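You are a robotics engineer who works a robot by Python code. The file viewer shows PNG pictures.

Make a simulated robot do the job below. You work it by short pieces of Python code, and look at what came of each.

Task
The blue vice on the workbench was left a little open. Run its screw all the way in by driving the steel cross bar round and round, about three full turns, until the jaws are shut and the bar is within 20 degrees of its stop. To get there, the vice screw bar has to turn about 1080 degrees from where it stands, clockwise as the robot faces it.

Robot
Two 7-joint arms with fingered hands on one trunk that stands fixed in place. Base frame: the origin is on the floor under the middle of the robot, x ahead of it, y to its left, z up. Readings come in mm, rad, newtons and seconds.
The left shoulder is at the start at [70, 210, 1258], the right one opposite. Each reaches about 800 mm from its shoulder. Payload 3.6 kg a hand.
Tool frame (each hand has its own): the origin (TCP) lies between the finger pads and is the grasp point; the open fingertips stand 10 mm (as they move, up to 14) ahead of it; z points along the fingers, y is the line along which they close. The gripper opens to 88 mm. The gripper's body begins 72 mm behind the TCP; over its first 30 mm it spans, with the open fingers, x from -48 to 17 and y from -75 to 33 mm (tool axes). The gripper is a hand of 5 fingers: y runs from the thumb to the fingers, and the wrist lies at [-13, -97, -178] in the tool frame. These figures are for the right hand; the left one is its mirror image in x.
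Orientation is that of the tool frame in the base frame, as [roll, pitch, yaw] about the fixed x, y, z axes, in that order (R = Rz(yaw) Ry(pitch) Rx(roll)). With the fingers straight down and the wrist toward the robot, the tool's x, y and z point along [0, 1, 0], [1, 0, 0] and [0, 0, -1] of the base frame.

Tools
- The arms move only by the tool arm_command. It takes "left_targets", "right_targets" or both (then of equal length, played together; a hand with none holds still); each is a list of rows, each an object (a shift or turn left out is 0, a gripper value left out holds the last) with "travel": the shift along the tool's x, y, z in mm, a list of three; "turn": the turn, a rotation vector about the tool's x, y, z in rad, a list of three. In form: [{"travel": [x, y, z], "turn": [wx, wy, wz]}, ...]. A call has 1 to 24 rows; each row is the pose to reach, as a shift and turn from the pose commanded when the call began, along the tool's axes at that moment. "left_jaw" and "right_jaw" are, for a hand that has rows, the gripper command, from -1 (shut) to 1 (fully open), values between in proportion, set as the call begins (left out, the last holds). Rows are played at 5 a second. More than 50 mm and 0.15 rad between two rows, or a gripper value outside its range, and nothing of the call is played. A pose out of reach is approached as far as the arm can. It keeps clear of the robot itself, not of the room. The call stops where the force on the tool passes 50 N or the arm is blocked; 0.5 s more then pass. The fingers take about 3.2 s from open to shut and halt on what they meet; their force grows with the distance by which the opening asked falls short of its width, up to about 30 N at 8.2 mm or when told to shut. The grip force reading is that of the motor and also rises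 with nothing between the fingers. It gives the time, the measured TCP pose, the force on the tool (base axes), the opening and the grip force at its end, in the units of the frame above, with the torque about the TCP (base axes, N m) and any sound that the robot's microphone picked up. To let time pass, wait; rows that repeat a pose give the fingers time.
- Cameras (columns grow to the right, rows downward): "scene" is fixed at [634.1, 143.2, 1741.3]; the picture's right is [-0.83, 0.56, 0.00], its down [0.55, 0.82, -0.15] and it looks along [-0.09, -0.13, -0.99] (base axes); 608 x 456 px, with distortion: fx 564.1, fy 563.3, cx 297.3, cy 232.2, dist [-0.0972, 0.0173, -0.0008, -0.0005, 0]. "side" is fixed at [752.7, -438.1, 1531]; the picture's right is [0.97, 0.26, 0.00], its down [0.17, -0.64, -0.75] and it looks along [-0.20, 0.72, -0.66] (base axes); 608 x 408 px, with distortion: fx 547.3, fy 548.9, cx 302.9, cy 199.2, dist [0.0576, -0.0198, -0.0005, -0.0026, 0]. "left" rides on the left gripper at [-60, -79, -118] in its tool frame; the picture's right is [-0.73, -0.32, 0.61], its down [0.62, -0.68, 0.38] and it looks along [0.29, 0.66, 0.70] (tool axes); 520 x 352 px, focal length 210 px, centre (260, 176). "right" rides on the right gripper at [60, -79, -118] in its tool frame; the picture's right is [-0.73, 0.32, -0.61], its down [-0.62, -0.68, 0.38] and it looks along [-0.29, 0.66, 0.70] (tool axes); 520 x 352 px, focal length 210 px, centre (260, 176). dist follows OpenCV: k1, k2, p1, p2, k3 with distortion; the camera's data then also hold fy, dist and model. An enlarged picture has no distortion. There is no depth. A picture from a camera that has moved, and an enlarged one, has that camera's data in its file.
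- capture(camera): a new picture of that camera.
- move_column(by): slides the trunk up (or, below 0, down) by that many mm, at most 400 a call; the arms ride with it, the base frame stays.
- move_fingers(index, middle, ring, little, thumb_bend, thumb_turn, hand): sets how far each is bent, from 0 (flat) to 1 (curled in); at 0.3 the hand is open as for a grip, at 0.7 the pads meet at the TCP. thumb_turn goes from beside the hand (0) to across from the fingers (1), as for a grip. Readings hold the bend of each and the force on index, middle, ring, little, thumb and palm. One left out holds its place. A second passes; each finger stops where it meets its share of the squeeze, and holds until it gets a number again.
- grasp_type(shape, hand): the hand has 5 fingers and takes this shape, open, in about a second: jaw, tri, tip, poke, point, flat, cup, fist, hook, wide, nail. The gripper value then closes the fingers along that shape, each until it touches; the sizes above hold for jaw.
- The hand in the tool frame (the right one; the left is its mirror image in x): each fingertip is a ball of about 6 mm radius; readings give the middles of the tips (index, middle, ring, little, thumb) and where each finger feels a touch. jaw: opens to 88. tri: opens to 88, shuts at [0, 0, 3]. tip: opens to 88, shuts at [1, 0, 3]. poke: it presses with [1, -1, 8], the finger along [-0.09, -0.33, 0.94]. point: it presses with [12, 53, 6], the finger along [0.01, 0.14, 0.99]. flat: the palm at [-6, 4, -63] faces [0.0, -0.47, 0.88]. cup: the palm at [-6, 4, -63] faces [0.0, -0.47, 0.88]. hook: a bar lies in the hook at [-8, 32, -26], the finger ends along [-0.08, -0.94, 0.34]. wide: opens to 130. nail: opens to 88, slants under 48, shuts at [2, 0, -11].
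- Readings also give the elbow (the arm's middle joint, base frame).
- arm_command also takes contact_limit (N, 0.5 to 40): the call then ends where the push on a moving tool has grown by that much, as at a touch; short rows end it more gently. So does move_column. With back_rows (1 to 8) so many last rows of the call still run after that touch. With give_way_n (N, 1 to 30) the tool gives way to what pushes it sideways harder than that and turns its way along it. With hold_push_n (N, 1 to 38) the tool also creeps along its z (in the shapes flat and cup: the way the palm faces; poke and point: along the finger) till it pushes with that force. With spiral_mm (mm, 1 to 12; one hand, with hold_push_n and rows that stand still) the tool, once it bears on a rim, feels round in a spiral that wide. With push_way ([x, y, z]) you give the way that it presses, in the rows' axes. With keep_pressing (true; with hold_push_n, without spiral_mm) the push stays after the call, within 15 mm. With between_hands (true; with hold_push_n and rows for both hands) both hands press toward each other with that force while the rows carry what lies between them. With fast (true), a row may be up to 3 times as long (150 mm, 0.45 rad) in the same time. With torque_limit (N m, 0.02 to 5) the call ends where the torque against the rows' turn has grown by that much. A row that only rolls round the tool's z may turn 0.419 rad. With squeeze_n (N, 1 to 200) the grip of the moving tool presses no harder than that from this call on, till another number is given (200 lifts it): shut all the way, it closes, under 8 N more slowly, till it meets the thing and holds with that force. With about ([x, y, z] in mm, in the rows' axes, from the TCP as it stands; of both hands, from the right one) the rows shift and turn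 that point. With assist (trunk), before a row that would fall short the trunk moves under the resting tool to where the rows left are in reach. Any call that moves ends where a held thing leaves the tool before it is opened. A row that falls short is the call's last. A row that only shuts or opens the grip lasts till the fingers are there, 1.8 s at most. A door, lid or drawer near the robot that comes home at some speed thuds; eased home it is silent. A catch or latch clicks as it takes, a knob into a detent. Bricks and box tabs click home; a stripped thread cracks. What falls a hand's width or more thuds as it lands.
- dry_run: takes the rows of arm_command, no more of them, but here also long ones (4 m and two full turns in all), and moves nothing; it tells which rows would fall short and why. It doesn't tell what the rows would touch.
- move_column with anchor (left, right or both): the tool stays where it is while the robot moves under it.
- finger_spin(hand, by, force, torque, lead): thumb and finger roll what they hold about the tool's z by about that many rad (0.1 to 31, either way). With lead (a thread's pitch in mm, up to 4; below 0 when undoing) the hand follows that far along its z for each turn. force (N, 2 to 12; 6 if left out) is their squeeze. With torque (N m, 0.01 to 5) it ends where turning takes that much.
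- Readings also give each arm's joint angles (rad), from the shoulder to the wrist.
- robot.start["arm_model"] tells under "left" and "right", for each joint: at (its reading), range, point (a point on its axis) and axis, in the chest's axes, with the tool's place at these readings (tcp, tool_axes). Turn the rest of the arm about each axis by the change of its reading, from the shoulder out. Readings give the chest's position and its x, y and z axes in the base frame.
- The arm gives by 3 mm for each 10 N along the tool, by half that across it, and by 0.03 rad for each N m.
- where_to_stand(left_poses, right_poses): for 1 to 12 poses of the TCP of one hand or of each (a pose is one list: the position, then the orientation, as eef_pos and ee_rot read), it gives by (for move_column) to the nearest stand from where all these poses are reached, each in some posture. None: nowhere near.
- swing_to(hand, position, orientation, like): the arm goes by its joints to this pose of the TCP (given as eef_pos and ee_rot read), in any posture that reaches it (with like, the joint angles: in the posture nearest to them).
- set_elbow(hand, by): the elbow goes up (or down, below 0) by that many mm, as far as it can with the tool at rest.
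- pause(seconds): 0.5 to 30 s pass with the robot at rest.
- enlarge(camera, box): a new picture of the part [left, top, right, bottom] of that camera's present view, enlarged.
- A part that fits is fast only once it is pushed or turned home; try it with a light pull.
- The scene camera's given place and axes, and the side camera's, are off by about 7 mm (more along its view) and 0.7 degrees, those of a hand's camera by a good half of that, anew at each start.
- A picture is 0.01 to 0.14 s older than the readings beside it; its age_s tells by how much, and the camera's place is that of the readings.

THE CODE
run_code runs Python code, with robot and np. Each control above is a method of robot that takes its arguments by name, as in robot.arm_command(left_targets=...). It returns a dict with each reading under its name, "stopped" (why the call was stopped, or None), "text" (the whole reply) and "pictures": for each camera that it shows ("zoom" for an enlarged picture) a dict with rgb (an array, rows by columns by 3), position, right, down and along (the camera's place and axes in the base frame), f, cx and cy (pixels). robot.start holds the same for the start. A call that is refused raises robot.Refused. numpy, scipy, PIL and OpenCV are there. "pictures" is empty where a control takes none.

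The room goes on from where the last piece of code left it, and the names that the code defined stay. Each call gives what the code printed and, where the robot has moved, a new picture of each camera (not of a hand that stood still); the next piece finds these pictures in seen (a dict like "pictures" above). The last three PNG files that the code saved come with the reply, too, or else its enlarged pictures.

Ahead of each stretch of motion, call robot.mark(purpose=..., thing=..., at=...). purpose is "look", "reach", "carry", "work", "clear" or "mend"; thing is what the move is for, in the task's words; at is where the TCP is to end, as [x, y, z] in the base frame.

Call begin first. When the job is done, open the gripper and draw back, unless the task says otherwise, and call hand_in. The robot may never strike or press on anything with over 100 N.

Request:
begin()

```text
The code runs in /workdir/runs/start0.
time: 0.0
left_eef_pos: [606.5, 210.9, 998.1]
left_ee_rot: [-3.139, -0.001, 1.57]
left_force: [0.2, 0.1, 0.4]
left_wrist_torque: [-0.02, 0.0, 0.0]
left_opening: 87.5
left_grip_force: 0.0
left_shape: jaw
left_bend: [0.3, 0.3, 0.3, 0.3, 0.3, 0.97]
left_finger forces: [0.0, 0.1, 0.0, 0.0, 0.0, 0.1]
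left_fingertips: [[-4.9, 49.4, 1.7], [9.0, 49.1, 3.0], [22.2, 50.7, 0.2], [36.4, 48.1, -16.3], [0.4, -49.7, 0.4]]
left_joint angles: [0.775, 0.604, -0.653, 1.674, 0.56, -1.414, 0.597]
left_elbow: [273.5, 368.4, 1087.6]
right_eef_pos: [553.2, -127.1, 1064.6]
right_ee_rot: [-3.14, 0.0, 1.571]
right_force: [0.0, -0.2, -0.8]
right_wrist_torque: [-0.01, -0.01, -0.04]
right_opening: 87.7
right_grip_force: 0.0
right_shape: jaw
right_bend: [0.3, 0.3, 0.3, 0.3, 0.3, 0.97]
right_finger forces: [0.0, 0.0, 0.0, 0.0, 0.0, 0.0]
right_fingertips: [[4.7, 49.6, 1.9], [-9.2, 49.7, 2.7], [-23.2, 50.2, -0.9], [-36.4, 48.8, -15.9], [0.6, -49.8, 1.4]]
right_joint angles: [1.384, 0.738, -1.388, 1.923, 0.864, -1.415, 1.185]
right_elbow: [313.5, -398.3, 1217.1]
trunk travel left (down, up): [-794.0, 146.0]
chest position: [4.8, 0.3, 1258.4]
chest axes: [[1.0, -0.0004, -0.0032], [0.0004, 1.0, -0.0001], [0.0032, 0.0001, 1.0]]
at 0 s; pictures: scene, right, left, side
```

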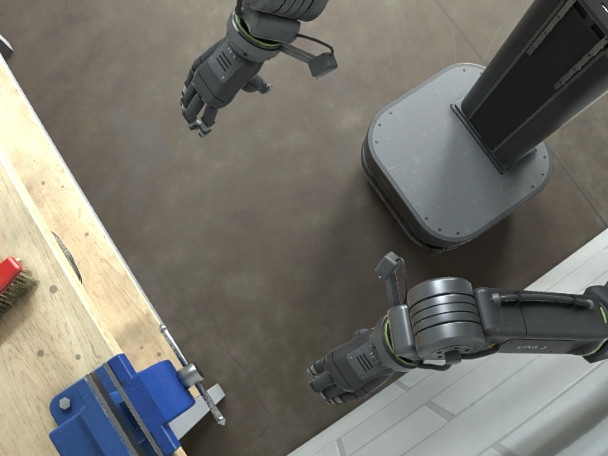

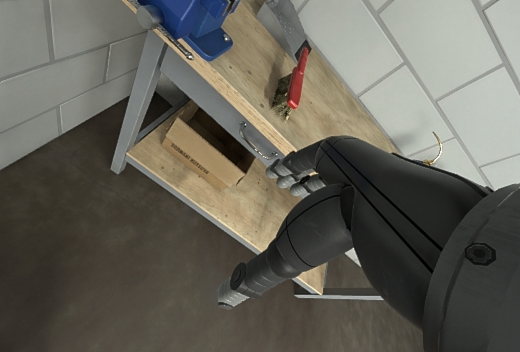

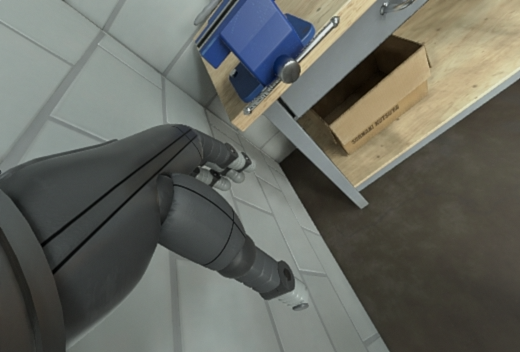

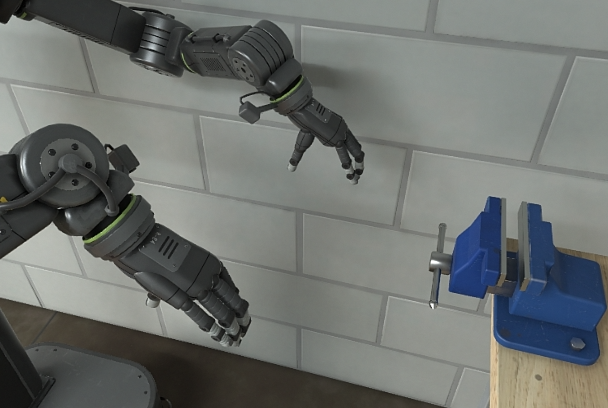

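```python
import pickle
from PIL import Image
print(robot.start.keys())
print(robot.start['arm_model'])
P0=robot.start['pictures']
for k,v in P0.items():
    print(k,{a:b for a,b in v.items() if a!='rgb'})
Z={}
Z['scene']=robot.enlarge(camera='scene',box=[130,310,250,440])['pictures']['zoom']
Z['side']=robot.enlarge(camera='side',box=[410,200,530,320])['pictures']['zoom']
Z['left']=robot.enlarge(camera='left',box=[230,5,350,125])['pictures']['zoom']
for k,v in Z.items():
    print(k,v['rgb'].shape,{a:b for a,b in v.items() if a!='rgb'})
```

```text
dict_keys(['stopped', 'text', 'time', 'left_eef_pos', 'left_ee_rot', 'left_force', 'left_wrist_torque', 'left_opening', 'left_grip_force', 'left_shape', 'left_bend', 'left_finger forces', 'left_fingertips', 'left_joint angles', 'left_elbow', 'right_eef_pos', 'right_ee_rot', 'right_force', 'right_wrist_torque', 'right_opening', 'right_grip_force', 'right_shape', 'right_bend', 'right_finger forces', 'right_fingertips', 'right_joint angles', 'right_elbow', 'trunk travel left (down, up)', 'chest position', 'chest axes', 'pictures', 'arm_model'])
{'left': {'at': [0.7758, 0.60319, -0.65293, 1.67307, 0.55955, -1.41441, 0.59725], 'range': [[-1.15192, 2.96706], [-0.40143, 2.56563], [-2.56563, 2.56563], [0.03491, 2.51327], [-2.86234, 2.86234], [-1.41372, 1.41372], [-3.00197, 3.00197]], 'point': [[66.0, 142.2, 0.4], [66.0, 210.2, 0.4], [119.2, 262.4, -53.6], [267.0, 369.6, -170.3], [355.5, 332.8, -151.8], [502.8, 222.8, -78.3], [536.2, 222.8, -122.1]], 'axis': [[0.0, -1.0, -0.0001], [0.7117, -0.0001, 0.7025], [-0.5785, -0.5673, 0.586], [-0.1158, -0.6541, -0.7475], [-0.7441, 0.5556, -0.3709], [-0.4474, -0.8268, -0.341], [-0.606, -0.0002, 0.7955]], 'slides': [False, False, False, False, False, False, False], 'tcp': [600.6, 210.2, -255.7],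 'tool_axes': [[0.0, 1.0, 0.0002], [1.0, 0.0, 0.0052], [0.0052, 0.0002, -1.0]]}, 'right': {'at': [1.38422, 0.7374, -1.38806, 1.92405, 0.86359, -1.41476, 1.18543], 'range': [[-1.15192, 2.96706], [-0.40143, 2.56563], [-2.56563, 2.56563], [0.03491, 2.51327], [-2.86234, 2.86234], [-1.41372, 1.41372], [-3.00197, 3.00197]], 'point': [[66.0, -142.5, 0.3], [66.0, -210.4, 0.3], [133.0, -272.3, -12.1], [309.2, -395.5, -39.4], [372.2, -321.2, -33.1], [449.3, -139.9, -13.0], [482.6, -139.9, -56.8]], 'axis': [[0.0, -1.0, -0.0001], [-0.1824, 0.0001, -0.9832], [0.7278, -0.6724, -0.1351], [0.0592, -0.1346, 0.9891], [0.3894, 0.9155, 0.1013], [0.7372, -0.3757, 0.5617], [0.6061, 0.0, -0.7954]], 'slides': [False, False, False, False, False, False, False], 'tcp': [547.1, -127.3, -190.3], 'tool_axes': [[-0.0002, 1.0, -0.0001], [1.0, 0.0002, 0.0053], [0.0053, -0.0001, -1.0]]}}
scene {'position': array([ 634.1,  143.2, 1741.3]), 'right': array([-0.8291,  0.5591,  0.    ]), 'down': array([ 0.5524,  0.8191, -0.1546]), 'along': array([-0.0864, -0.1282, -0.988 ]), 'f': 564.1, 'cx': 297.3, 'cy': 232.2, 'fy': 563.3, 'dist': array([-0.0972,  0.0173, -0.0008, -0.0005,  0.    ]), 'model': 'radial', 'age_s': 0.109}
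right {'position': array([ 474.7,  -67.7, 1183.9]), 'right': array([ 0.3231, -0.7252,  0.6081]), 'down': array([-0.6819, -0.624 , -0.3818]), 'along': array([ 0.6562, -0.2912, -0.696 ]), 'f': 210.2, 'cx': 260.0, 'cy': 176.0, 'age_s': 0.017}
left {'position': array([ 526.7,  150.6, 1116.3]), 'right': array([-0.324 , -0.7258, -0.6068]), 'down': array([-0.6809,  0.6243, -0.3831]), 'along': array([ 0.6568,  0.289 , -0.6964]), 'f': 210.2, 'cx': 260.0, 'cy': 176.0, 'age_s': 0.022}
side {'position': array([ 752.7, -438.1, 1531. ]), 'right': array([0.9651, 0.2619, 0.    ]), 'down': array([ 0.1735, -0.6393, -0.7491]), 'along': array([-0.1962,  0.7229, -0.6625]), 'f': 547.3, 'cx': 302.9, 'cy': 199.2, 'fy': 548.9, 'dist': array([ 0.0576, -0.0198, -0.0005, -0.0026,  0.    ]), 'model': 'radial', 'age_s': 0.05}
scene (454, 608, 3) {'position': array([ 634.1,  143.2, 1741.3]), 'right': array([-0.8291,  0.5591,  0.    ]), 'down': array([ 0.5524,  0.8191, -0.1546]), 'along': array([-0.0864, -0.1282, -0.988 ]), 'f': 1902.6, 'cx': 672.3, 'cy': -263.7, 'age_s': 0.109}
side (410, 608, 3) {'position': array([ 752.7, -438.1, 1531. ]), 'right': array([0.9651, 0.2619, 0.    ]), 'down': array([ 0.1735, -0.6393, -0.7491]), 'along': array([-0.1962,  0.7229, -0.6625]), 'f': 1880.6, 'cx': -267.5, 'cy': -2.9, 'age_s': 0.05}
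left (352, 520, 3) {'position': array([ 526.7,  150.6, 1116.3]), 'right': array([-0.324 , -0.7258, -0.6068]), 'down': array([-0.6809,  0.6243, -0.3831]), 'along': array([ 0.6568,  0.289 , -0.6964]), 'f': 616.5, 'cx': 172.0, 'cy': 501.6, 'age_s': 0.022}
at 0 s; pictures: 002_zoom.png, 003_zoom.png, 004_zoom.png
```

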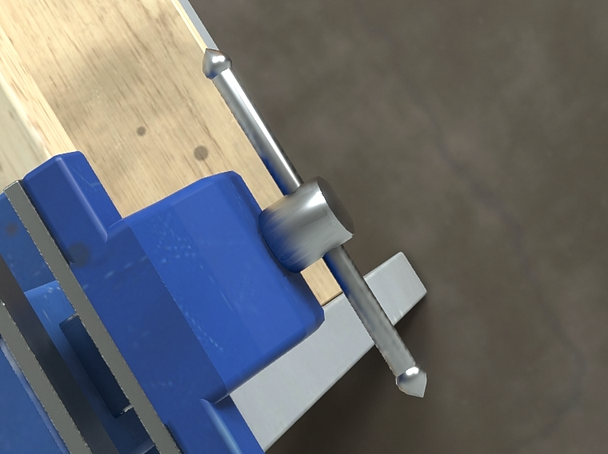

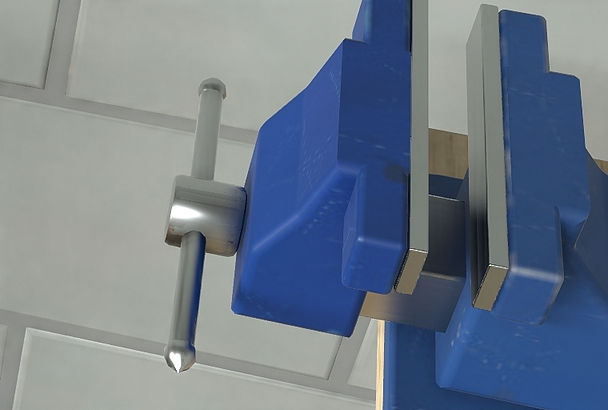

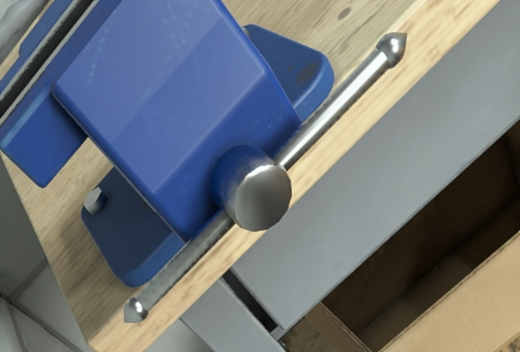

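```python
import cv2
def ray(c,u,v):
    if 'dist' in c:
        K=np.array([[c['f'],0,c['cx']],[0,c.get('fy',c['f']),c['cy']],[0,0,1]])
        x,y=cv2.undistortPoints(np.array([[[u,v]]],float),K,np.array(c['dist']))[0,0]
    else:
        x,y=(u-c['cx'])/c['f'],(v-c['cy'])/c['f']
    d=x*np.array(c['right'])+y*np.array(c['down'])+np.array(c['along'])
    return np.array(c['position'],float),d/np.linalg.norm(d)
def proj(c,p):
    d=np.array(p,float)-c['position']
    q=np.array([d@c['right'],d@c['down'],d@c['along']])
    if 'dist' in c:
        K=np.array([[c['f'],0,c['cx']],[0,c.get('fy',c['f']),c['cy']],[0,0,1]])
        return cv2.projectPoints(q[None],np.zeros(3),np.zeros(3),K,np.array(c['dist']))[0][0,0]
    return np.array([c['cx']+c['f']*q[0]/q[2],c['cy']+c['f']*q[1]/q[2]])
def tri(obs):
    A=np.zeros((3,3));b=np.zeros(3);R=[ray(*o) for o in obs]
    for p,d in R:
        M=np.eye(3)-np.outer(d,d);A+=M;b+=M@p
    x=np.linalg.solve(A,b)
    return x,[round(float(np.linalg.norm(np.cross(x-p,d))),1) for p,d in R]
np.set_printoptions(precision=3,suppress=True)
for name,o in {'Rknob':[(216,63),(180,354),(392,48)],'Lknob':[(412,380),(212,90),(136,310)],'hubface':[(335,206),(170,210),(263,198)]}.items():
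    obs=[(Z[k],)+p for k,p in zip(['scene','side','left'],o)]
    print(name,tri(obs),tri(obs[:2]),tri([obs[0],obs[2]]),tri(obs[1:]))
Z['right']=robot.enlarge(camera='right',box=[120,0,240,80])['pictures']['zoom']
Z['scene2']=robot.enlarge(camera='scene',box=[30,300,240,456])['pictures']['zoom']
Z['side2']=robot.enlarge(camera='side',box=[400,180,608,380])['pictures']['zoom']
```

```text
Rknob (array([798.063,  42.973, 950.346]), [5.8, 3.0, 4.4]) (array([799.41 ,  47.536, 941.746]), [1.9, 1.9]) (array([793.19 ,  45.202, 955.664]), [4.1, 4.1]) (array([799.896,  38.846, 951.717]), [0.9, 0.9])
Lknob (array([799.885, 195.373, 947.871]), [4.0, 1.9, 2.7]) (array([800.131, 199.044, 942.545]), [1.8, 1.8]) (array([796.919, 195.345, 951.174]), [2.9, 2.9]) (array([801.362, 193.119, 948.563]), [0.0, 0.0])
hubface (array([788.606, 119.044, 948.451]), [5.3, 2.4, 3.9]) (array([789.233, 123.776, 940.368]), [1.4, 1.4]) (array([784.829, 120.131, 953.347]), [3.8, 3.8]) (array([790.063, 115.51 , 949.619]), [0.1, 0.1])
at 0 s; pictures: 005_zoom.png, 006_zoom.png, 007_zoom.png
```

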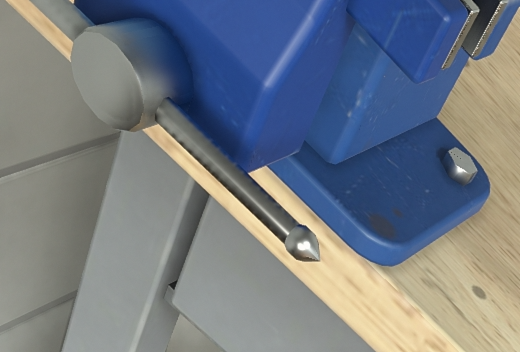

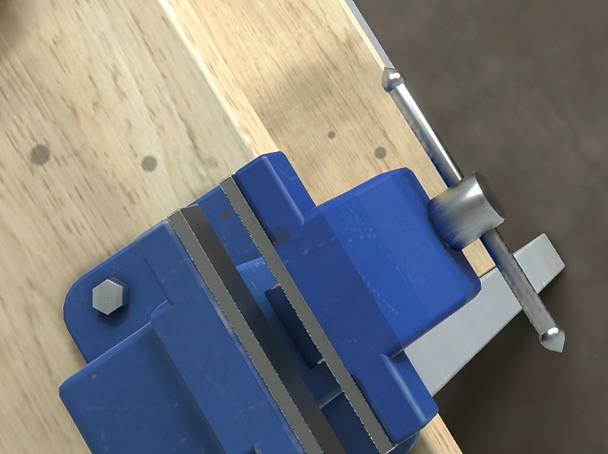

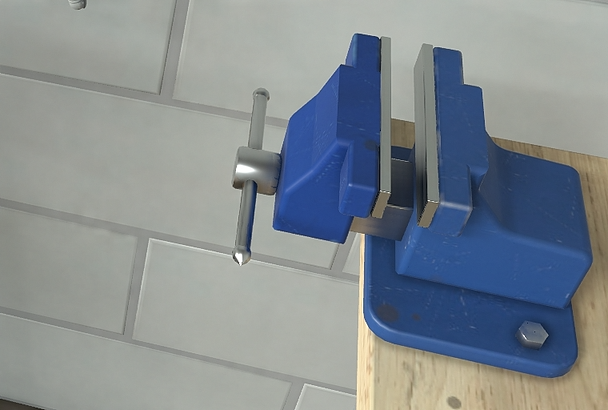

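```python
from scipy.spatial.transform import Rotation as Rot
def Rof(r,h='left'): return Rot.from_euler('xyz',r[h+'_ee_rot']).as_matrix()
def tips(r,h='left'): return np.array(r[h+'_eef_pos'])+np.array(r[h+'_fingertips'])@Rof(r,h).T
S=robot.start
def onplane(c,u,v,ax,val):
    p,d=ray(c,u,v); return p+d*(val-p[ax])/d[ax]
print('wall',onplane(P0['scene'],290,455,2,0),onplane(P0['scene'],607,229,2,0))
def draw(c,pts,name=None,r=3):
    im=np.ascontiguousarray(c['rgb']).copy()
    for p in pts:
        u=proj(c,p); cv2.circle(im,(int(round(u[0]*16)),int(round(u[1]*16))),r*16,(255,0,0),1,cv2.LINE_AA,4)
    if name: Image.fromarray(im).save(name)
    return im
ims=[]
for cam in ['scene','side']:
    row=[]
    for h in ['left','right']:
        T=tips(S,h); uv=np.array([proj(P0[cam],p) for p in T]); m=(uv.min(0)+uv.max(0))/2
        z=robot.enlarge(camera=cam,box=[int(m[0]-65),int(m[1]-43),int(m[0]+65),int(m[1]+43)])['pictures']['zoom']
        Z[cam+'_'+h]=z; row.append(draw(z,T)); print(cam,h,[proj(z,p).round(0) for p in T])
    Image.fromarray(np.hstack(row)).save(cam+'_tips.png')
```

```text
wall [877.062 464.568   0.   ] [-351.728  467.315    0.   ]
scene left [array([155., 252.]), array([184., 293.]), array([207., 338.]), array([247., 385.]), array([457.,  67.])]
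scene right [array([205., 333.]), array([178., 294.]), array([146., 249.]), array([113., 187.]), array([501., 126.])]
side left [array([440., 265.]), array([447., 242.]), array([460., 212.]), array([463., 147.]), array([153., 202.])]
side right [array([517., 194.]), array([496., 248.]), array([474., 292.]), array([439., 301.]), array([ 96., 112.])]
at 0 s; pictures: scene_tips.png, side_tips.png
```

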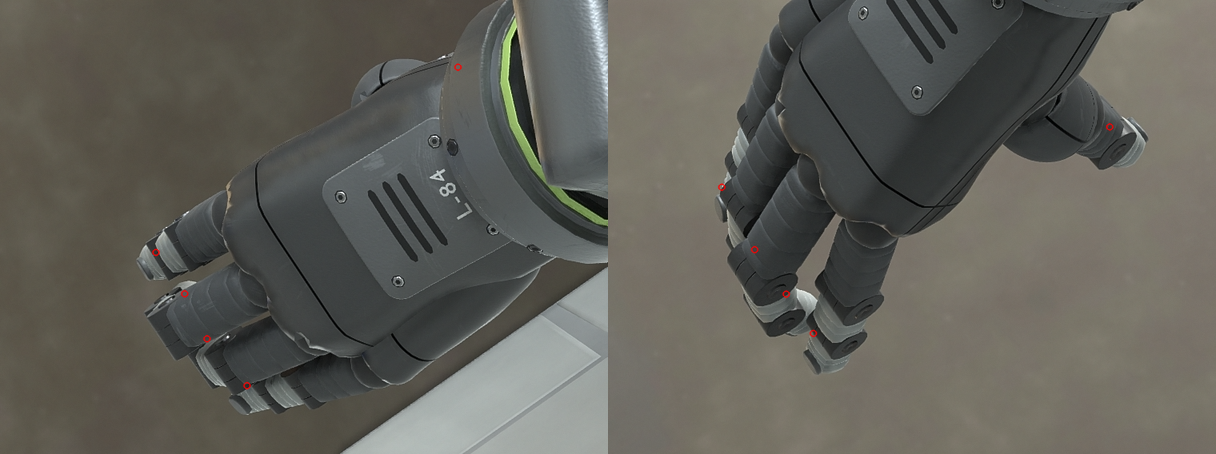

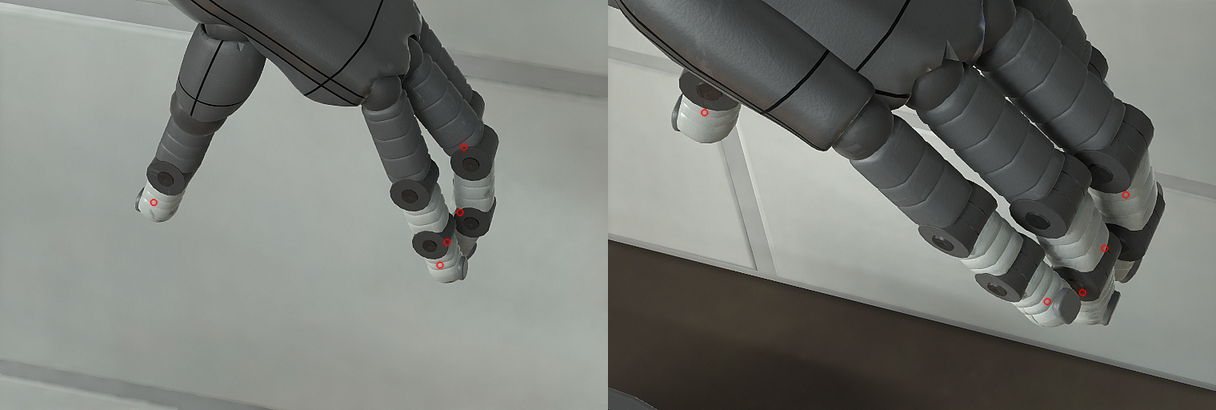

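```python
from scipy.optimize import least_squares
OB={'Rknob':[('scene',216,63),('side',180,354),('left',392,48),('right',302,243)],
'Rtip':[('scene',207,48),('side',177,372),('left',406,33),('right',319,261)],
'Lknob':[('scene',412,380),('side',212,90),('left',136,310)],
'Ltip':[('scene',423,398),('left',124,322)],
'hubface':[('scene',335,206),('side',170,210),('left',263,198),('right',107,78)],
'mplate':[('scene2',233,174),('side',428,251)],
'fplate':[('scene2',180,208),('side',489,265)],
'bolt':[('scene2',108,296),('side2',534,333),('right',463,162)],
'bodyBR':[('side',233,313),('right',249,171)],
'bodyTR':[('side',243,252),('scene',235,175),('right',275,45)],
'bodyTL':[('scene',322,318),('side',261,128)],
}
TL,TR=tips(S,'left'),tips(S,'right')
KN=[(TL[0],'scene_left',152,266),(TR[0],'scene_right',220,357),(TR[4],'scene_right',520,146),(TL[0],'side_left',447,267),(TL[4],'side_left',156,205),(TR[4],'side_right',96,120),(TR[3],'side_right',443,303)]
cams=['scene','side','left','right']
def base(k): return [c for c in cams if k.startswith(c)][0]
def corr(c,d):
    c=dict(c);R=Rot.from_rotvec(d[3:]).as_matrix()
    c['position']=c['position']+d[:3]
    for a in ['right','down','along']: c[a]=R@c[a]
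    return c
names=list(OB)
x0=np.r_[np.zeros(24),np.concatenate([tri([(Z[k],u,v) for k,u,v in OB[n]])[0] for n in names])]
def res(x):
    D={c:x[6*i:6*i+6] for i,c in enumerate(cams)};r=[]
    for c in cams:
        s=1 if c in('scene','side') else .55
        r+=list(D[c][:3]/(4.5*s))+list(D[c][3:]/(0.007*s))
    for i,n in enumerate(names):
        for k,u,v in OB[n]: r+=list((proj(corr(Z[k],D[base(k)]),x[24+3*i:27+3*i])-[u,v])/(6 if n.startswith('body') else 1.5))
    for p,k,u,v in KN: r+=list((proj(corr(Z[k],D[base(k)]),p)-[u,v])/4)
    return np.array(r)
so=least_squares(res,x0,x_scale='jac');D={c:so.x[6*i:6*i+6] for i,c in enumerate(cams)}
print(so.cost,D)
PT={n:so.x[24+3*i:27+3*i] for i,n in enumerate(names)}
for n in names: print(n,PT[n].round(1))
for z in (880,890,900): print(z,onplane(corr(Z['side2'],D['side']),358,380,2,z),onplane(corr(Z['scene2'],D['scene']),165,0,2,z),onplane(corr(Z['left'],D['left']),92,345,2,z))
```

```text
63.945106262799634 {'scene': array([ 1.891, -0.862,  8.353, -0.005,  0.003,  0.005]), 'side': array([-4.937,  2.689, -7.131,  0.005, -0.003,  0.   ]), 'left': array([ 1.556,  2.504, -3.643,  0.003,  0.002,  0.001]), 'right': array([ 1.045,  3.873, -0.985,  0.   ,  0.001,  0.006])}
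Rknob [796.9  43.5 949.2]
Rtip [797.   35.8 948.6]
Lknob [797.7 195.5 947.9]
Ltip [798.  203.8 947.4]
hubface [786.9 119.5 948.4]
mplate [ 868.2   48.9 1024.7]
fplate [ 891.1   48.5 1025.3]
bolt [981.2  52.3 923.1]
bodyBR [816.2  78.1 941. ]
bodyTR [812.3  84.6 982.3]
bodyTL [813.8 154.3 968.6]
880 [884.204  19.205 880.   ] [894.    -72.279 880.   ] [916.972 254.461 880.   ]
890 [882.085  12.144 890.   ] [891.033 -69.812 890.   ] [900.265 250.104 890.   ]
900 [879.966   5.084 900.   ] [888.066 -67.344 900.   ] [883.557 245.748 900.   ]
at 0 s; pictures: none, as the robot has not moved
```

```python
C=np.array([797.5,119.5,948.5])
a=np.arctan2(0.47,0.88)
R0=np.array([[0,1,0],[1,0,0],[0,0,-1.]])
RG=Rot.from_rotvec([0,-a,0]).as_matrix()@R0
print(RG@[0,.88,.47],Rot.from_matrix(RG).as_euler('xyz'))
tipT=np.array([-8,88,-30.])
def circ(th,x,r=55): 
    t=np.radians(th); return np.array([x,C[1]-r*np.cos(t),C[2]-r*np.sin(t)])
def rows_from(p0,Rc,poses):
    return [{'travel':[float(v) for v in Rc.T@(p-p0)],'turn':[float(v) for v in Rot.from_matrix(Rc.T@R).as_rotvec()]} for p,R in poses]
eul=list(Rot.from_matrix(RG).as_euler('xyz'))
ps=[list(circ(t,x)-RG@tipT)+eul for x in (805,835) for t in range(0,360,60)]
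print(robot.where_to_stand(left_poses=[[float(v) for v in p] for p in ps])['text'])
for dz in (0,100,150):
    poses=[(circ(t,x)-RG@tipT+[0,0,dz],RG) for x in (805,835) for t in range(-30,330,30)]
    print(dz,robot.dry_run(left_targets=rows_from(np.array(S['left_eef_pos']),Rof(S),poses))['text'])
AM=S['arm_model']['left']
def fk(q,ch):
    R=np.eye(3);t=np.zeros(3);pts=[]
    for i in range(7):
        p=np.array(AM['point'][i]);pts.append(R@p+t)
        Ri=Rot.from_rotvec(np.array(AM['axis'][i])*(q[i]-AM['at'][i])).as_matrix()
        t=t+R@(p-Ri@p);R=R@Ri
    return R@AM['tcp']+t+ch,R@np.array(AM['tool_axes']).T,np.array(pts)+ch
def ik(p,R,q0,ch):
    def f(q):
        pp,RR,_=fk(q,ch);return np.r_[pp-p,200*Rot.from_matrix(RR@R.T).as_rotvec(),2*(q-q0)]
    rg=np.array(AM['range']);s=least_squares(f,np.clip(q0,rg[:,0]+1e-3,rg[:,1]-1e-3),bounds=(rg[:,0],rg[:,1]));return s.x,np.linalg.norm(s.fun[:6])
for dz in (100,150):
    q=np.array(S['left_joint angles']);ch=np.array(S['chest position'])-[0,0,dz]
    for t in range(-30,330,60):
        q,e=ik(circ(t,830)-RG@tipT,RG,q,ch);print(dz,t,q.round(2),round(e,1),fk(q,ch)[2][3].round(0))
```

```text
[ 0.998  0.    -0.   ] [2.651 0.    1.571]
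by: -300.0
0 left hand would fall short: row 14, 15, 16, 17, 18, 19 (row 14: the arm is stretched; short by 10.0 mm and 0.0 rad; another posture of the arm reaches the last pose; with assist the robot looks for a place from which the rows are in reach)
left fingertips at the last pose, as now bent (base frame): [[815.0, 95.0, 952.0], [817.0, 109.0, 951.0], [815.0, 123.0, 954.0], [806.0, 136.0, 967.0], [728.0, 99.0, 906.0]]
100 every row is in reach
left fingertips at the last pose, as now bent (base frame): [[815.0, 95.0, 1052.0], [816.0, 109.0, 1051.0], [815.0, 123.0, 1054.0], [805.0, 136.0, 1067.0], [727.0, 100.0, 1006.0]]
150 every row is in reach
left fingertips at the last pose, as now bent (base frame): [[815.0, 95.0, 1102.0], [816.0, 109.0, 1101.0], [815.0, 123.0, 1104.0], [805.0, 136.0, 1117.0], [727.0, 100.0, 1056.0]]
100 -30 [ 0.99  0.13 -0.81  0.96 -0.03 -0.77  0.84] 0.1 [ 338.  228. 1007.]
100 30 [ 0.95  0.08 -0.82  0.8  -0.14 -0.62  0.94] 0.0 [332. 213. 996.]
100 90 [ 0.91  0.16 -0.82  0.77 -0.12 -0.51  0.93] 0.0 [326. 237. 988.]
100 150 [ 0.92  0.3  -0.84  0.92  0.07 -0.56  0.82] 0.0 [321. 281. 994.]
100 210 [ 0.97  0.36 -0.84  1.06  0.17 -0.7   0.76] 0.0 [ 326.  297. 1009.]
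100 270 [ 1.02  0.27 -0.85  1.08  0.13 -0.8   0.79] 0.0 [ 338.  272. 1018.]
150 -30 [ 1.05  0.15 -0.8   1.05  0.05 -0.88  0.78] 0.0 [346. 236. 973.]
150 30 [ 0.98  0.13 -0.82  0.95 -0.04 -0.76  0.85] 0.0 [338. 228. 956.]
150 90 [ 0.94  0.22 -0.81  0.95  0.   -0.66  0.83] 0.0 [328. 255. 946.]
150 150 [ 0.95  0.34 -0.81  1.05  0.16 -0.69  0.74] 0.0 [325. 293. 955.]
150 210 [ 1.02  0.37 -0.8   1.14  0.24 -0.81  0.68] 0.0 [332. 303. 974.]
150 270 [ 1.08  0.28 -0.81  1.14  0.19 -0.9   0.72] 0.0 [345. 275. 985.]
at 0 s; pictures: scene, side
```

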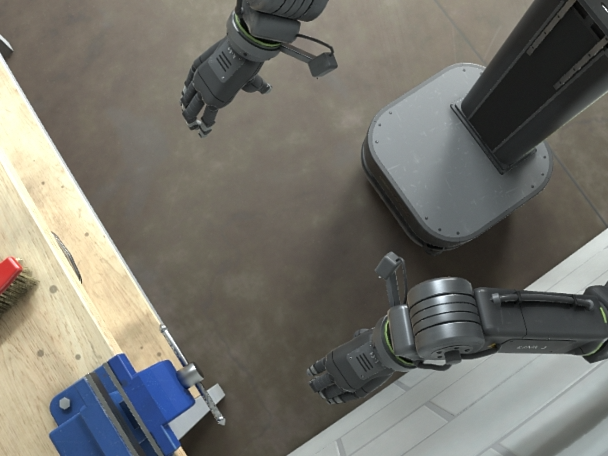

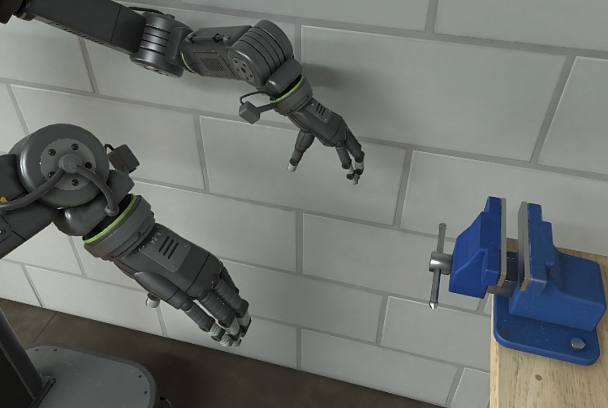

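```python
def show(r):
    print('t',r['time'],'stopped',r['stopped'],'pos',r['left_eef_pos'],'rot',r['left_ee_rot'],'F',r['left_force'],'T',r['left_wrist_torque'])
    print('  bend',r['left_bend'],'ff',r['left_finger forces'],'tip',tips(r)[0].round(1),'q',r['left_joint angles'],'elbow',r['left_elbow'],'chest',r['chest position'])
goal=circ(-25,808)-RG@tipT
robot.mark(purpose='reach',thing='steel cross bar of the vice',at=[float(v) for v in goal])
r=robot.move_column(by=-105);show(r)
r=robot.move_fingers(hand='left',index=0,middle=1,ring=1,little=1);show(r);print(r['left_fingertips'])
tipT=np.array(r['left_fingertips'][0])
p0=np.array(r['left_eef_pos']);Rc=Rof(r)
p1=circ(-25,765)-RG@tipT
rv=Rot.from_matrix(Rc.T@RG).as_rotvec()
n=9
ss=[(1-np.cos(np.pi*k/n))/2 for k in range(1,n+1)]
poses=[(p0+(p1-p0)*s,Rc@Rot.from_rotvec(rv*s).as_matrix()) for s in ss]
r=robot.arm_command(left_targets=rows_from(p0,Rc,poses));show(r);print(r['text']);print(tips(r))
```

```text
t 1.8 stopped None pos [606.9, 211.1, 894.1] rot [-3.139, -0.001, 1.57] F [-1.1, -0.1, -0.7] T [0.02, 0.02, 0.01]
  bend [0.3, 0.3, 0.3, 0.3, 0.3, 0.97] ff [0.0, 0.0, 0.0, 0.1, 0.0, 0.1] tip [656.3 206.2 892.3] q [0.777, 0.604, -0.653, 1.674, 0.562, -1.415, 0.597] elbow [271.5, 369.7, 982.1] chest [4.6, -0.7, 1153.0]
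t 4.1 stopped None pos [606.5, 210.7, 894.0] rot [-3.139, -0.001, 1.57] F [0.4, -0.4, 0.3] T [0.02, -0.01, -0.03]
  bend [0.0, 0.95, 0.92, 0.87, 0.3, 0.97] ff [0.0, 0.0, 0.0, 0.1, 0.0, 0.1] tip [687.  201.2 912.9] q [0.777, 0.604, -0.654, 1.676, 0.562, -1.415, 0.599] elbow [271.2, 370.5, 984.5] chest [4.6, -0.7, 1153.0]
[[-9.4, 80.5, -19.1], [8.2, -12.2, -42.0], [19.7, -19.7, -39.3], [28.2, -16.3, -34.7], [0.4, -49.7, 0.4]]
t 6.4 stopped None pos [703.0, 78.3, 917.0] rot [2.649, 0.001, 1.573] F [0.2, -0.3, -0.3] T [0.02, -0.01, 0.04]
  bend [0.0, 1.0, 1.0, 1.0, 0.3, 0.97] ff [0.0, 0.1, 0.0, 0.0, 0.0, 0.0] tip [763.8  69.1 972.1] q [0.885, 0.307, -0.897, 1.428, -0.021, -1.031, 0.948] elbow [313.8, 280.8, 978.3] chest [4.6, -0.4, 1153.6]
time: 6.4
left_eef_pos: [703.0, 78.3, 917.0]
left_ee_rot: [2.649, 0.001, 1.573]
left_force: [0.2, -0.3, -0.3]
left_wrist_torque: [0.02, -0.01, 0.04]
left_opening: 117.5
left_grip_force: 0.1
left_shape: fingers
left_bend: [0.0, 1.0, 1.0, 1.0, 0.3, 0.97]
left_finger forces: [0.0, 0.1, 0.0, 0.0, 0.0, 0.0]
left_fingertips: [[-9.4, 79.6, -19.8], [8.1, -5.3, -48.5], [21.2, -7.8, -51.8], [30.1, -8.7, -56.0], [0.4, -49.7, 0.4]]
left_joint angles: [0.885, 0.307, -0.897, 1.428, -0.021, -1.031, 0.948]
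left_elbow: [313.8, 280.8, 978.3]
right_eef_pos: [553.2, -128.6, 958.7]
right_ee_rot: [-3.14, 0.0, 1.571]
right_force: [0.5, 0.4, 0.4]
right_wrist_torque: [0.01, 0.02, -0.02]
right_opening: 87.7
right_grip_force: 0.1
right_shape: jaw
right_bend: [0.3, 0.3, 0.3, 0.3, 0.3, 0.97]
right_finger forces: [0.0, 0.0, 0.0, 0.0, 0.1, 0.0]
right_fingertips: [[4.7, 49.6, 1.9], [-9.2, 49.7, 2.7], [-23.2, 50.2, -0.9], [-36.4, 48.8, -15.9], [0.6, -49.8, 1.4]]
right_joint angles: [1.382, 0.737, -1.388, 1.923, 0.862, -1.415, 1.187]
right_elbow: [311.8, -397.5, 1111.5]
left joints allow a turn about the tool's z of: [1.92, -1.047]
trunk travel left (down, up): [-689.0, 251.0]
chest position: [4.6, -0.4, 1153.6]
chest axes: [[1.0, 0.0, -0.0033], [0.0, 1.0, 0.0004], [0.0033, -0.0004, 1.0]]
[[763.793  69.089 972.099]
 [675.376  86.379 957.219]
 [671.584  99.473 958.932]
 [668.785 108.37  962.198]
 [659.397  78.58  893.143]]
at 6 s; pictures: scene, right, left, side
```

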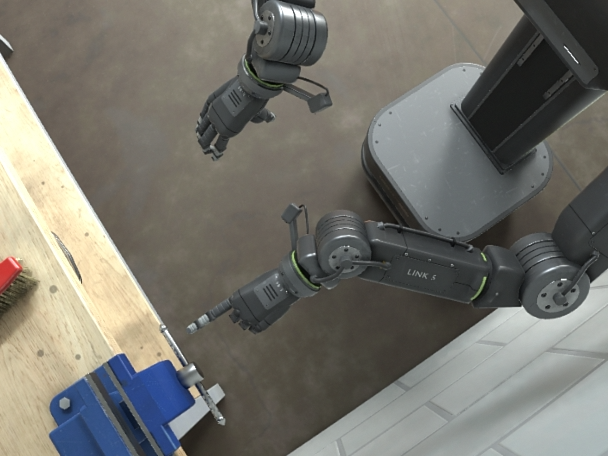

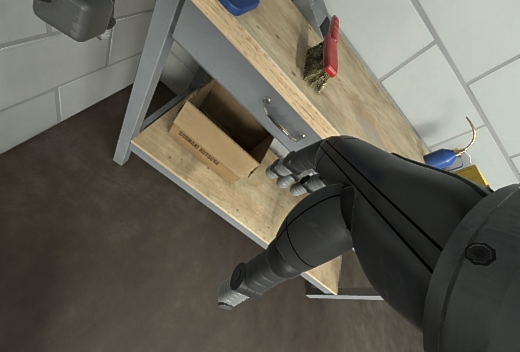

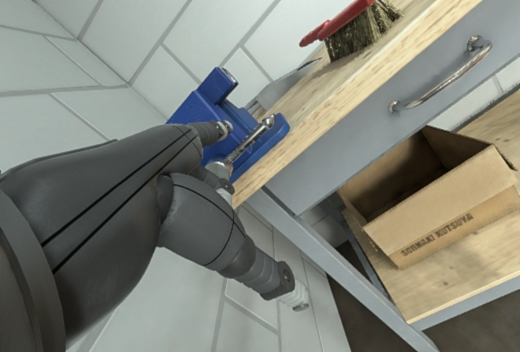

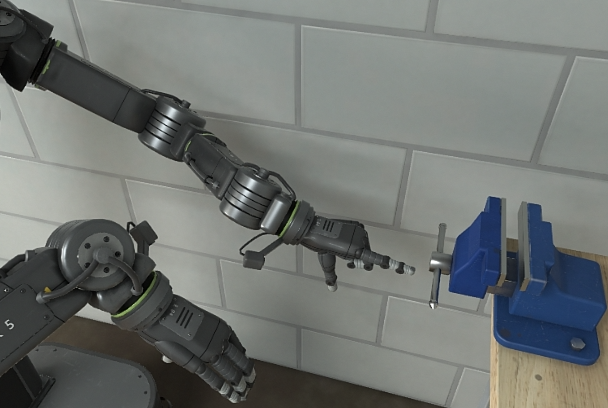

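```python
tipT=np.array(r['left_fingertips'][0])
def look(r,extra=[],tag=''):
    out={}
    for cam,box in (('scene',[110,290,270,440]),('side',[370,195,550,325]),('left',[170,70,300,200])):
        z=robot.enlarge(camera=cam,box=box)['pictures']['zoom'];out[cam]=z
        draw(corr(z,D[cam]),[tips(r)[0]]+list(extra),cam+tag+'_o.png',2)
    return out
L1=look(r,[PT['Rknob'],PT['Lknob'],PT['hubface']])
for c in L1: print(c,[proj(corr(L1[c],D[c]),p).round(0) for p in (tips(r)[0],PT['Rknob'])])
```

```text
scene [array([308., 120.]), array([230., 113.])]
side [array([156., 245.]), array([222., 343.])]
left [array([240., 152.]), array([343., 131.])]
at 6 s; pictures: scene_o.png, side_o.png, left_o.png
```

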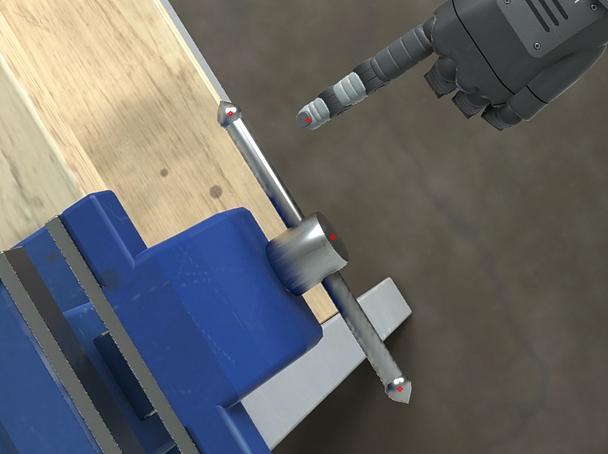

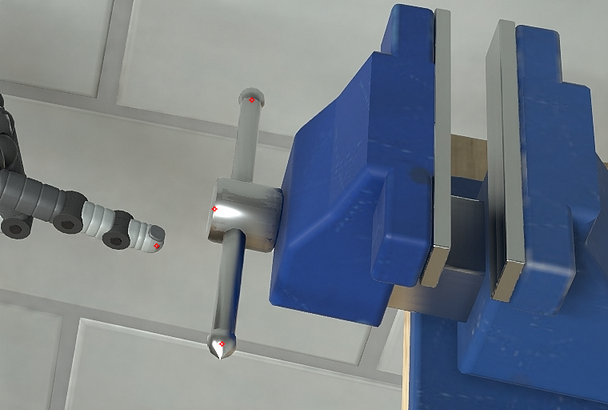

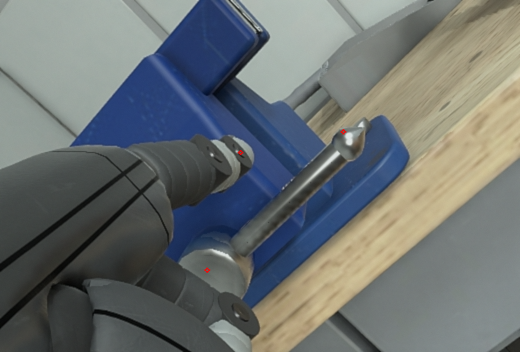

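```python
for c in L1: Z[c+'_1']=L1[c]
t1=tips(r)[0]
KN+= [(t1,'scene_1',307,119),(t1,'side_1',153,239),(t1,'left_1',237,155)]*5
OB['Rknob'].append(('left_1',348,144));OB['Rtip'].append(('left_1',369,118))
for k in ('bodyBR','bodyTR','bodyTL'): OB.pop(k)
names=list(OB)
x0=np.r_[np.zeros(24),np.concatenate([PT[n] for n in names])]
so=least_squares(res,x0,x_scale='jac');D={c:so.x[6*i:6*i+6] for i,c in enumerate(cams)}
print(so.cost,D)
PT={n:so.x[24+3*i:27+3*i] for i,n in enumerate(names)}
for n in names: print(n,PT[n].round(1))
print(so.fun.round(1))
cs,cc=corr(Z['side'],D['side']),corr(Z['scene'],D['scene'])
print('hub base',onplane(cc,262,235,2,PT['hubface'][2]+15),onplane(cs,246,205,2,PT['hubface'][2]+12))
print('body',tri([(cs,243,252),(cc,237,175)]),tri([(cs,261,128),(cc,322,318)]),onplane(cs,233,313,1,81))
```

```text
71.9783439429047 {'scene': array([ 1.633, -0.028,  9.344, -0.005,  0.003,  0.004]), 'side': array([-2.75 ,  1.196, -5.703,  0.003,  0.003, -0.003]), 'left': array([ 0.985,  1.753, -2.81 ,  0.01 ,  0.007,  0.   ]), 'right': array([ 0.024,  2.745, -1.434,  0.   ,  0.003,  0.005])}
Rknob [798.1  43.4 945.4]
Rtip [798.   34.5 945.7]
Lknob [799.1 195.8 945.2]
Ltip [798.8 204.2 945.9]
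hubface [788.1 119.4 945.5]
mplate [ 870.    48.5 1021.4]
fplate [ 893.1   48.  1021.9]
bolt [983.4  51.5 919.3]
[ 0.4 -0.   2.1 -0.8  0.4  0.6 -0.6  0.3 -1.3  0.4  0.4 -0.5  0.4  0.7
 -1.1  2.6  1.8  0.1  0.   1.1 -0.6  0.1  0.7  1.2  1.1  0.1 -0.   1.3
 -1.   2.4 -0.5 -0.3  0.3 -3.8 -0.3 -1.9  0.7  1.   1.1  0.1  1.  -0.4
 -2.7  2.2 -0.   0.5 -0.1 -0.4  0.8 -0.3  0.4  0.4  0.5 -0.5 -0.1 -0.7
  0.9 -1.1  0.2  0.4 -0.1  0.5 -4.3  3.  -4.1  0.5  1.4 -0.9  1.3 -0.2
 -0.  -1.   1.2 -0.6 -0.9  0.1  2.3 -0.9  0.5 -0.4 -1.2  1.8 -0.7 -0.9
 -0.1 -0.8  0.4 -1.1  0.6  0.3  0.4  0.1  0.3  0.3  0.6 -0.3  0.4  0.1
  0.3  0.3  0.6 -0.3  0.4  0.1  0.3  0.3  0.6 -0.3  0.4  0.1  0.3  0.3
  0.6 -0.3  0.4  0.1  0.3  0.3  0.6 -0.3]
hub base [815.992 113.484 960.545] [816.41  117.394 957.545]
body (array([814.188,  87.941, 960.72 ]), [2.2, 2.2]) (array([815.52 , 154.621, 965.121]), [3.5, 3.5]) [817.808  81.    932.67 ]
at 6 s; pictures: none, as the robot has not moved
```

```python
C=np.array([798.5,119.5,946.0]);RAD=57;LEAD=7.0;X0=807.5
cmd=p1.copy()
def go(tip_pts,**kw):
    global cmd,r
    poses=[(np.array(p)-RG@tipT,RG) for p in tip_pts]
    r=robot.arm_command(left_targets=rows_from(cmd,RG,poses),**kw)
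    cmd=poses[-1][0];show(r);print('  cmd',cmd.round(1),'tip cmd',np.round(tip_pts[-1],1))
    ex=[l for l in r['text'].split('\n') if not l.startswith(('left_','right_','chest','trunk','time','left joints'))]
    if ex: print(ex)
    return r
def hel(th): return circ(th,X0+LEAD*max(th+12,0)/360,RAD)
s0=cmd+RG@tipT;s1=hel(-23)
go([s0+(s1-s0)*s for s in (.2,.55,.85,1)])
if r['stopped'] is None and np.linalg.norm(r['left_force'])<3:
    robot.mark(purpose='work',thing='steel cross bar of the vice',at=[float(v) for v in hel(168)-RG@tipT])
    go([hel(t) for t in [-18,-13,-7,0,9,20,32,45,58,71,84,97,110,123,136,149,160,168]])
L2=look(r,[PT['Rknob'],PT['Lknob'],PT['hubface']])
```

```text
t 7.8 stopped None pos [746.7, 75.6, 912.9] rot [2.647, 0.003, 1.572] F [0.1, 0.0, 0.8] T [0.04, 0.03, 0.02]
  bend [0.0, 1.0, 1.0, 1.0, 0.3, 0.97] ff [0.0, 0.1, 0.0, 0.0, 0.1, 0.1] tip [807.4  66.4 968.1] q [0.97, 0.211, -0.89, 1.155, -0.005, -0.887, 0.915] elbow [333.7, 251.9, 996.8] chest [4.8, -0.5, 1153.6]
  cmd [746.6  76.4 913.3] tip cmd [807.5  67.  968.3]
t 11.9 stopped None pos [749.5, 185.0, 880.6] rot [2.649, 0.002, 1.572] F [-0.3, 0.3, -0.3] T [-0.02, -0.05, 0.02]
  bend [0.05, 1.0, 1.0, 1.0, 0.3, 0.97] ff [0.3, 0.0, 0.0, 0.0, 0.0, 0.0] tip [809.1 165.2 928.9] q [0.922, 0.431, -0.892, 1.161, 0.134, -0.691, 0.859] elbow [310.4, 316.4, 994.5] chest [4.8, -0.1, 1153.4]
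  cmd [750.1 184.7 879.2] tip cmd [811.  175.3 934.1]
at 12 s; pictures: scene, left, side, scene_o.png, side_o.png, left_o.png
```

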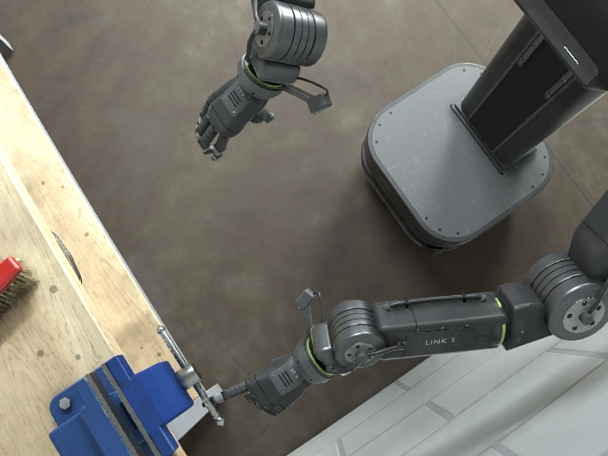

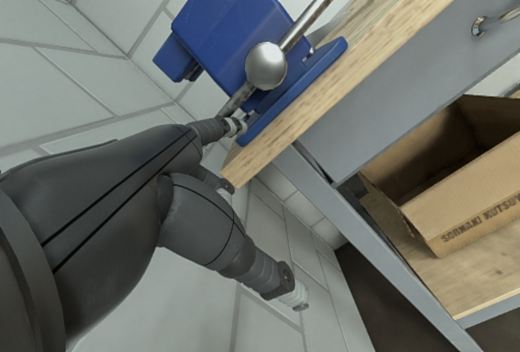

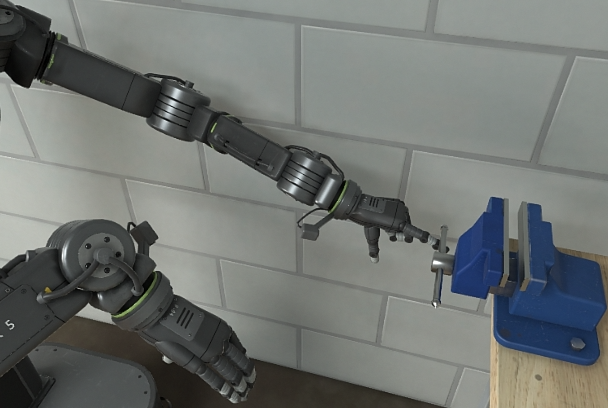

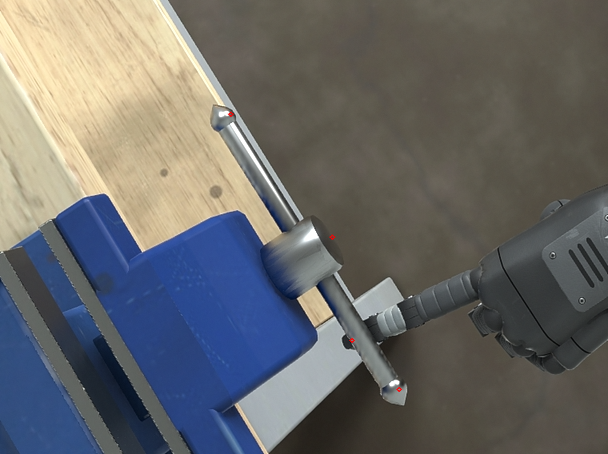

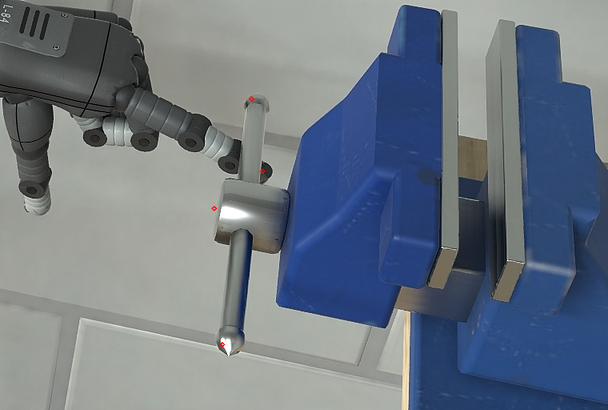

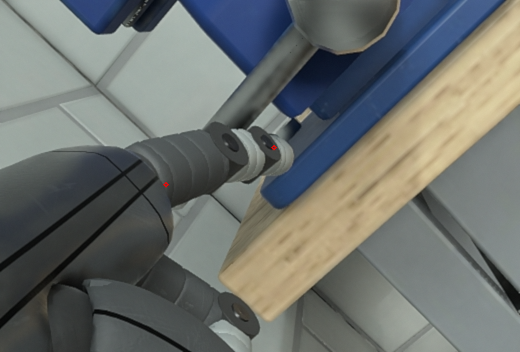

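```python
print(r['text'])
c=robot.capture(camera='side');print(c['text'])
zs=robot.enlarge(camera='side',box=[410,200,530,320])['pictures']['zoom']
zc=robot.enlarge(camera='scene',box=[170,360,270,435])['pictures']['zoom']
k1=tri([(corr(L2['scene'],D['scene']),223,118),(corr(L2['side'],D['side']),231,340)])
k2=tri([(corr(L2['scene'],D['scene']),394,391),(corr(L2['side'],D['side']),256,106)])
print(k1,k2)
```

```text
time: 11.9
left_eef_pos: [749.5, 185.0, 880.6]
left_ee_rot: [2.649, 0.002, 1.572]
left_force: [-0.3, 0.3, -0.3]
left_wrist_torque: [-0.02, -0.05, 0.02]
left_opening: 112.5
left_grip_force: 0.3
left_shape: fingers
left_bend: [0.05, 1.0, 1.0, 1.0, 0.3, 0.97]
left_finger forces: [0.3, 0.0, 0.0, 0.0, 0.0, 0.0]
left_fingertips: [[-20.0, 75.3, -14.3], [8.1, -5.3, -48.5], [21.2, -7.8, -51.8], [30.1, -8.7, -56.0], [0.4, -49.7, 0.4]]
left_touch: [[-17.0, 72.4, -28.7], -, -, -, -]
left_joint angles: [0.922, 0.431, -0.892, 1.161, 0.134, -0.691, 0.859]
left_elbow: [310.4, 316.4, 994.5]
right_eef_pos: [553.9, -127.2, 960.0]
right_ee_rot: [-3.14, 0.0, 1.571]
right_force: [-0.2, 0.0, -0.1]
right_wrist_torque: [-0.01, 0.01, -0.02]
right_opening: 87.7
right_grip_force: 0.0
right_shape: jaw
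right_bend: [0.3, 0.3, 0.3, 0.3, 0.3, 0.97]
right_finger forces: [0.0, 0.0, 0.0, 0.0, 0.1, 0.0]
right_fingertips: [[4.7, 49.6, 1.9], [-9.2, 49.7, 2.7], [-23.2, 50.2, -0.9], [-36.4, 48.8, -15.9], [0.6, -49.8, 1.4]]
right_joint angles: [1.382, 0.737, -1.388, 1.922, 0.862, -1.414, 1.185]
right_elbow: [311.8, -397.5, 1111.5]
left joints allow a turn about the tool's z of: [0.524, -1.396]
trunk travel left (down, up): [-689.0, 251.0]
chest position: [4.8, -0.1, 1153.4]
chest axes: [[1.0, 0.0001, -0.0035], [-0.0001, 1.0, 0.0002], [0.0035, -0.0002, 1.0]]
taken
(array([801.338,  43.564, 948.876]), [0.0, 0.0]) (array([802.203, 195.567, 941.015]), [0.1, 0.1])
at 12 s; pictures: 031_zoom.png, 032_zoom.png
```

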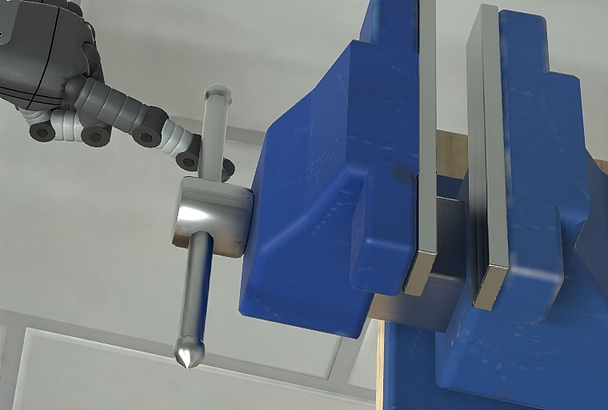

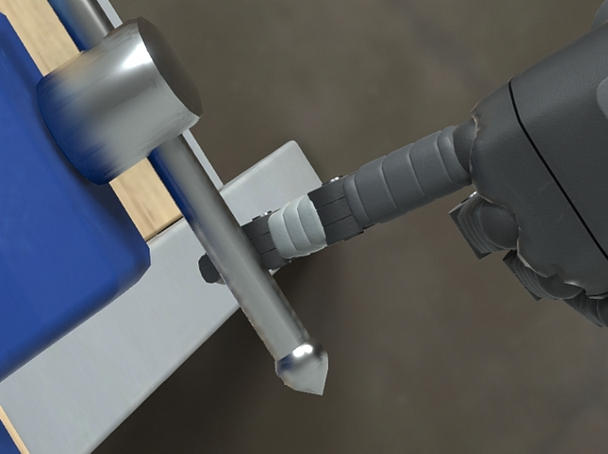

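```python
def sweep(a,b,n=24):
    w=np.ones(n);w[0]=w[-1]=.55;w[1]=w[-2]=.9
    return list(a+(b-a)*np.cumsum(w)/w.sum())
def barpts(ang,lead=6.7):
    return [circ(ang+d,798.5+lead*ang/360,76.2)-[0,0,.7] for d in (0,180)]
robot.mark(purpose='work',thing='steel cross bar of the vice',at=[float(v) for v in hel(528)-RG@tipT])
go([hel(t) for t in sweep(168,528)]);print(r.get('left_touch'))
L3=look(r,barpts(537))
```

```text
t 17.4 stopped None pos [756.9, 183.8, 879.2] rot [2.651, 0.002, 1.573] F [-1.4, 0.6, -2.5] T [0.04, 0.08, 0.0]
  bend [0.0, 1.0, 1.0, 1.0, 0.3, 0.97] ff [2.8, 0.0, 0.0, 0.1, 0.1, 0.1] tip [818.3 164.1 936.3] q [0.958, 0.422, -0.937, 1.11, 0.15, -0.667, 0.881] elbow [321.3, 317.0, 1002.2] chest [3.5, -0.5, 1152.8]
  cmd [757.1 184.7 879.2] tip cmd [818.  175.3 934.1]
[[-17.5, 74.0, -34.0], None, None, None, None]
at 18 s; pictures: scene, left, side, scene_o.png, side_o.png, left_o.png
```

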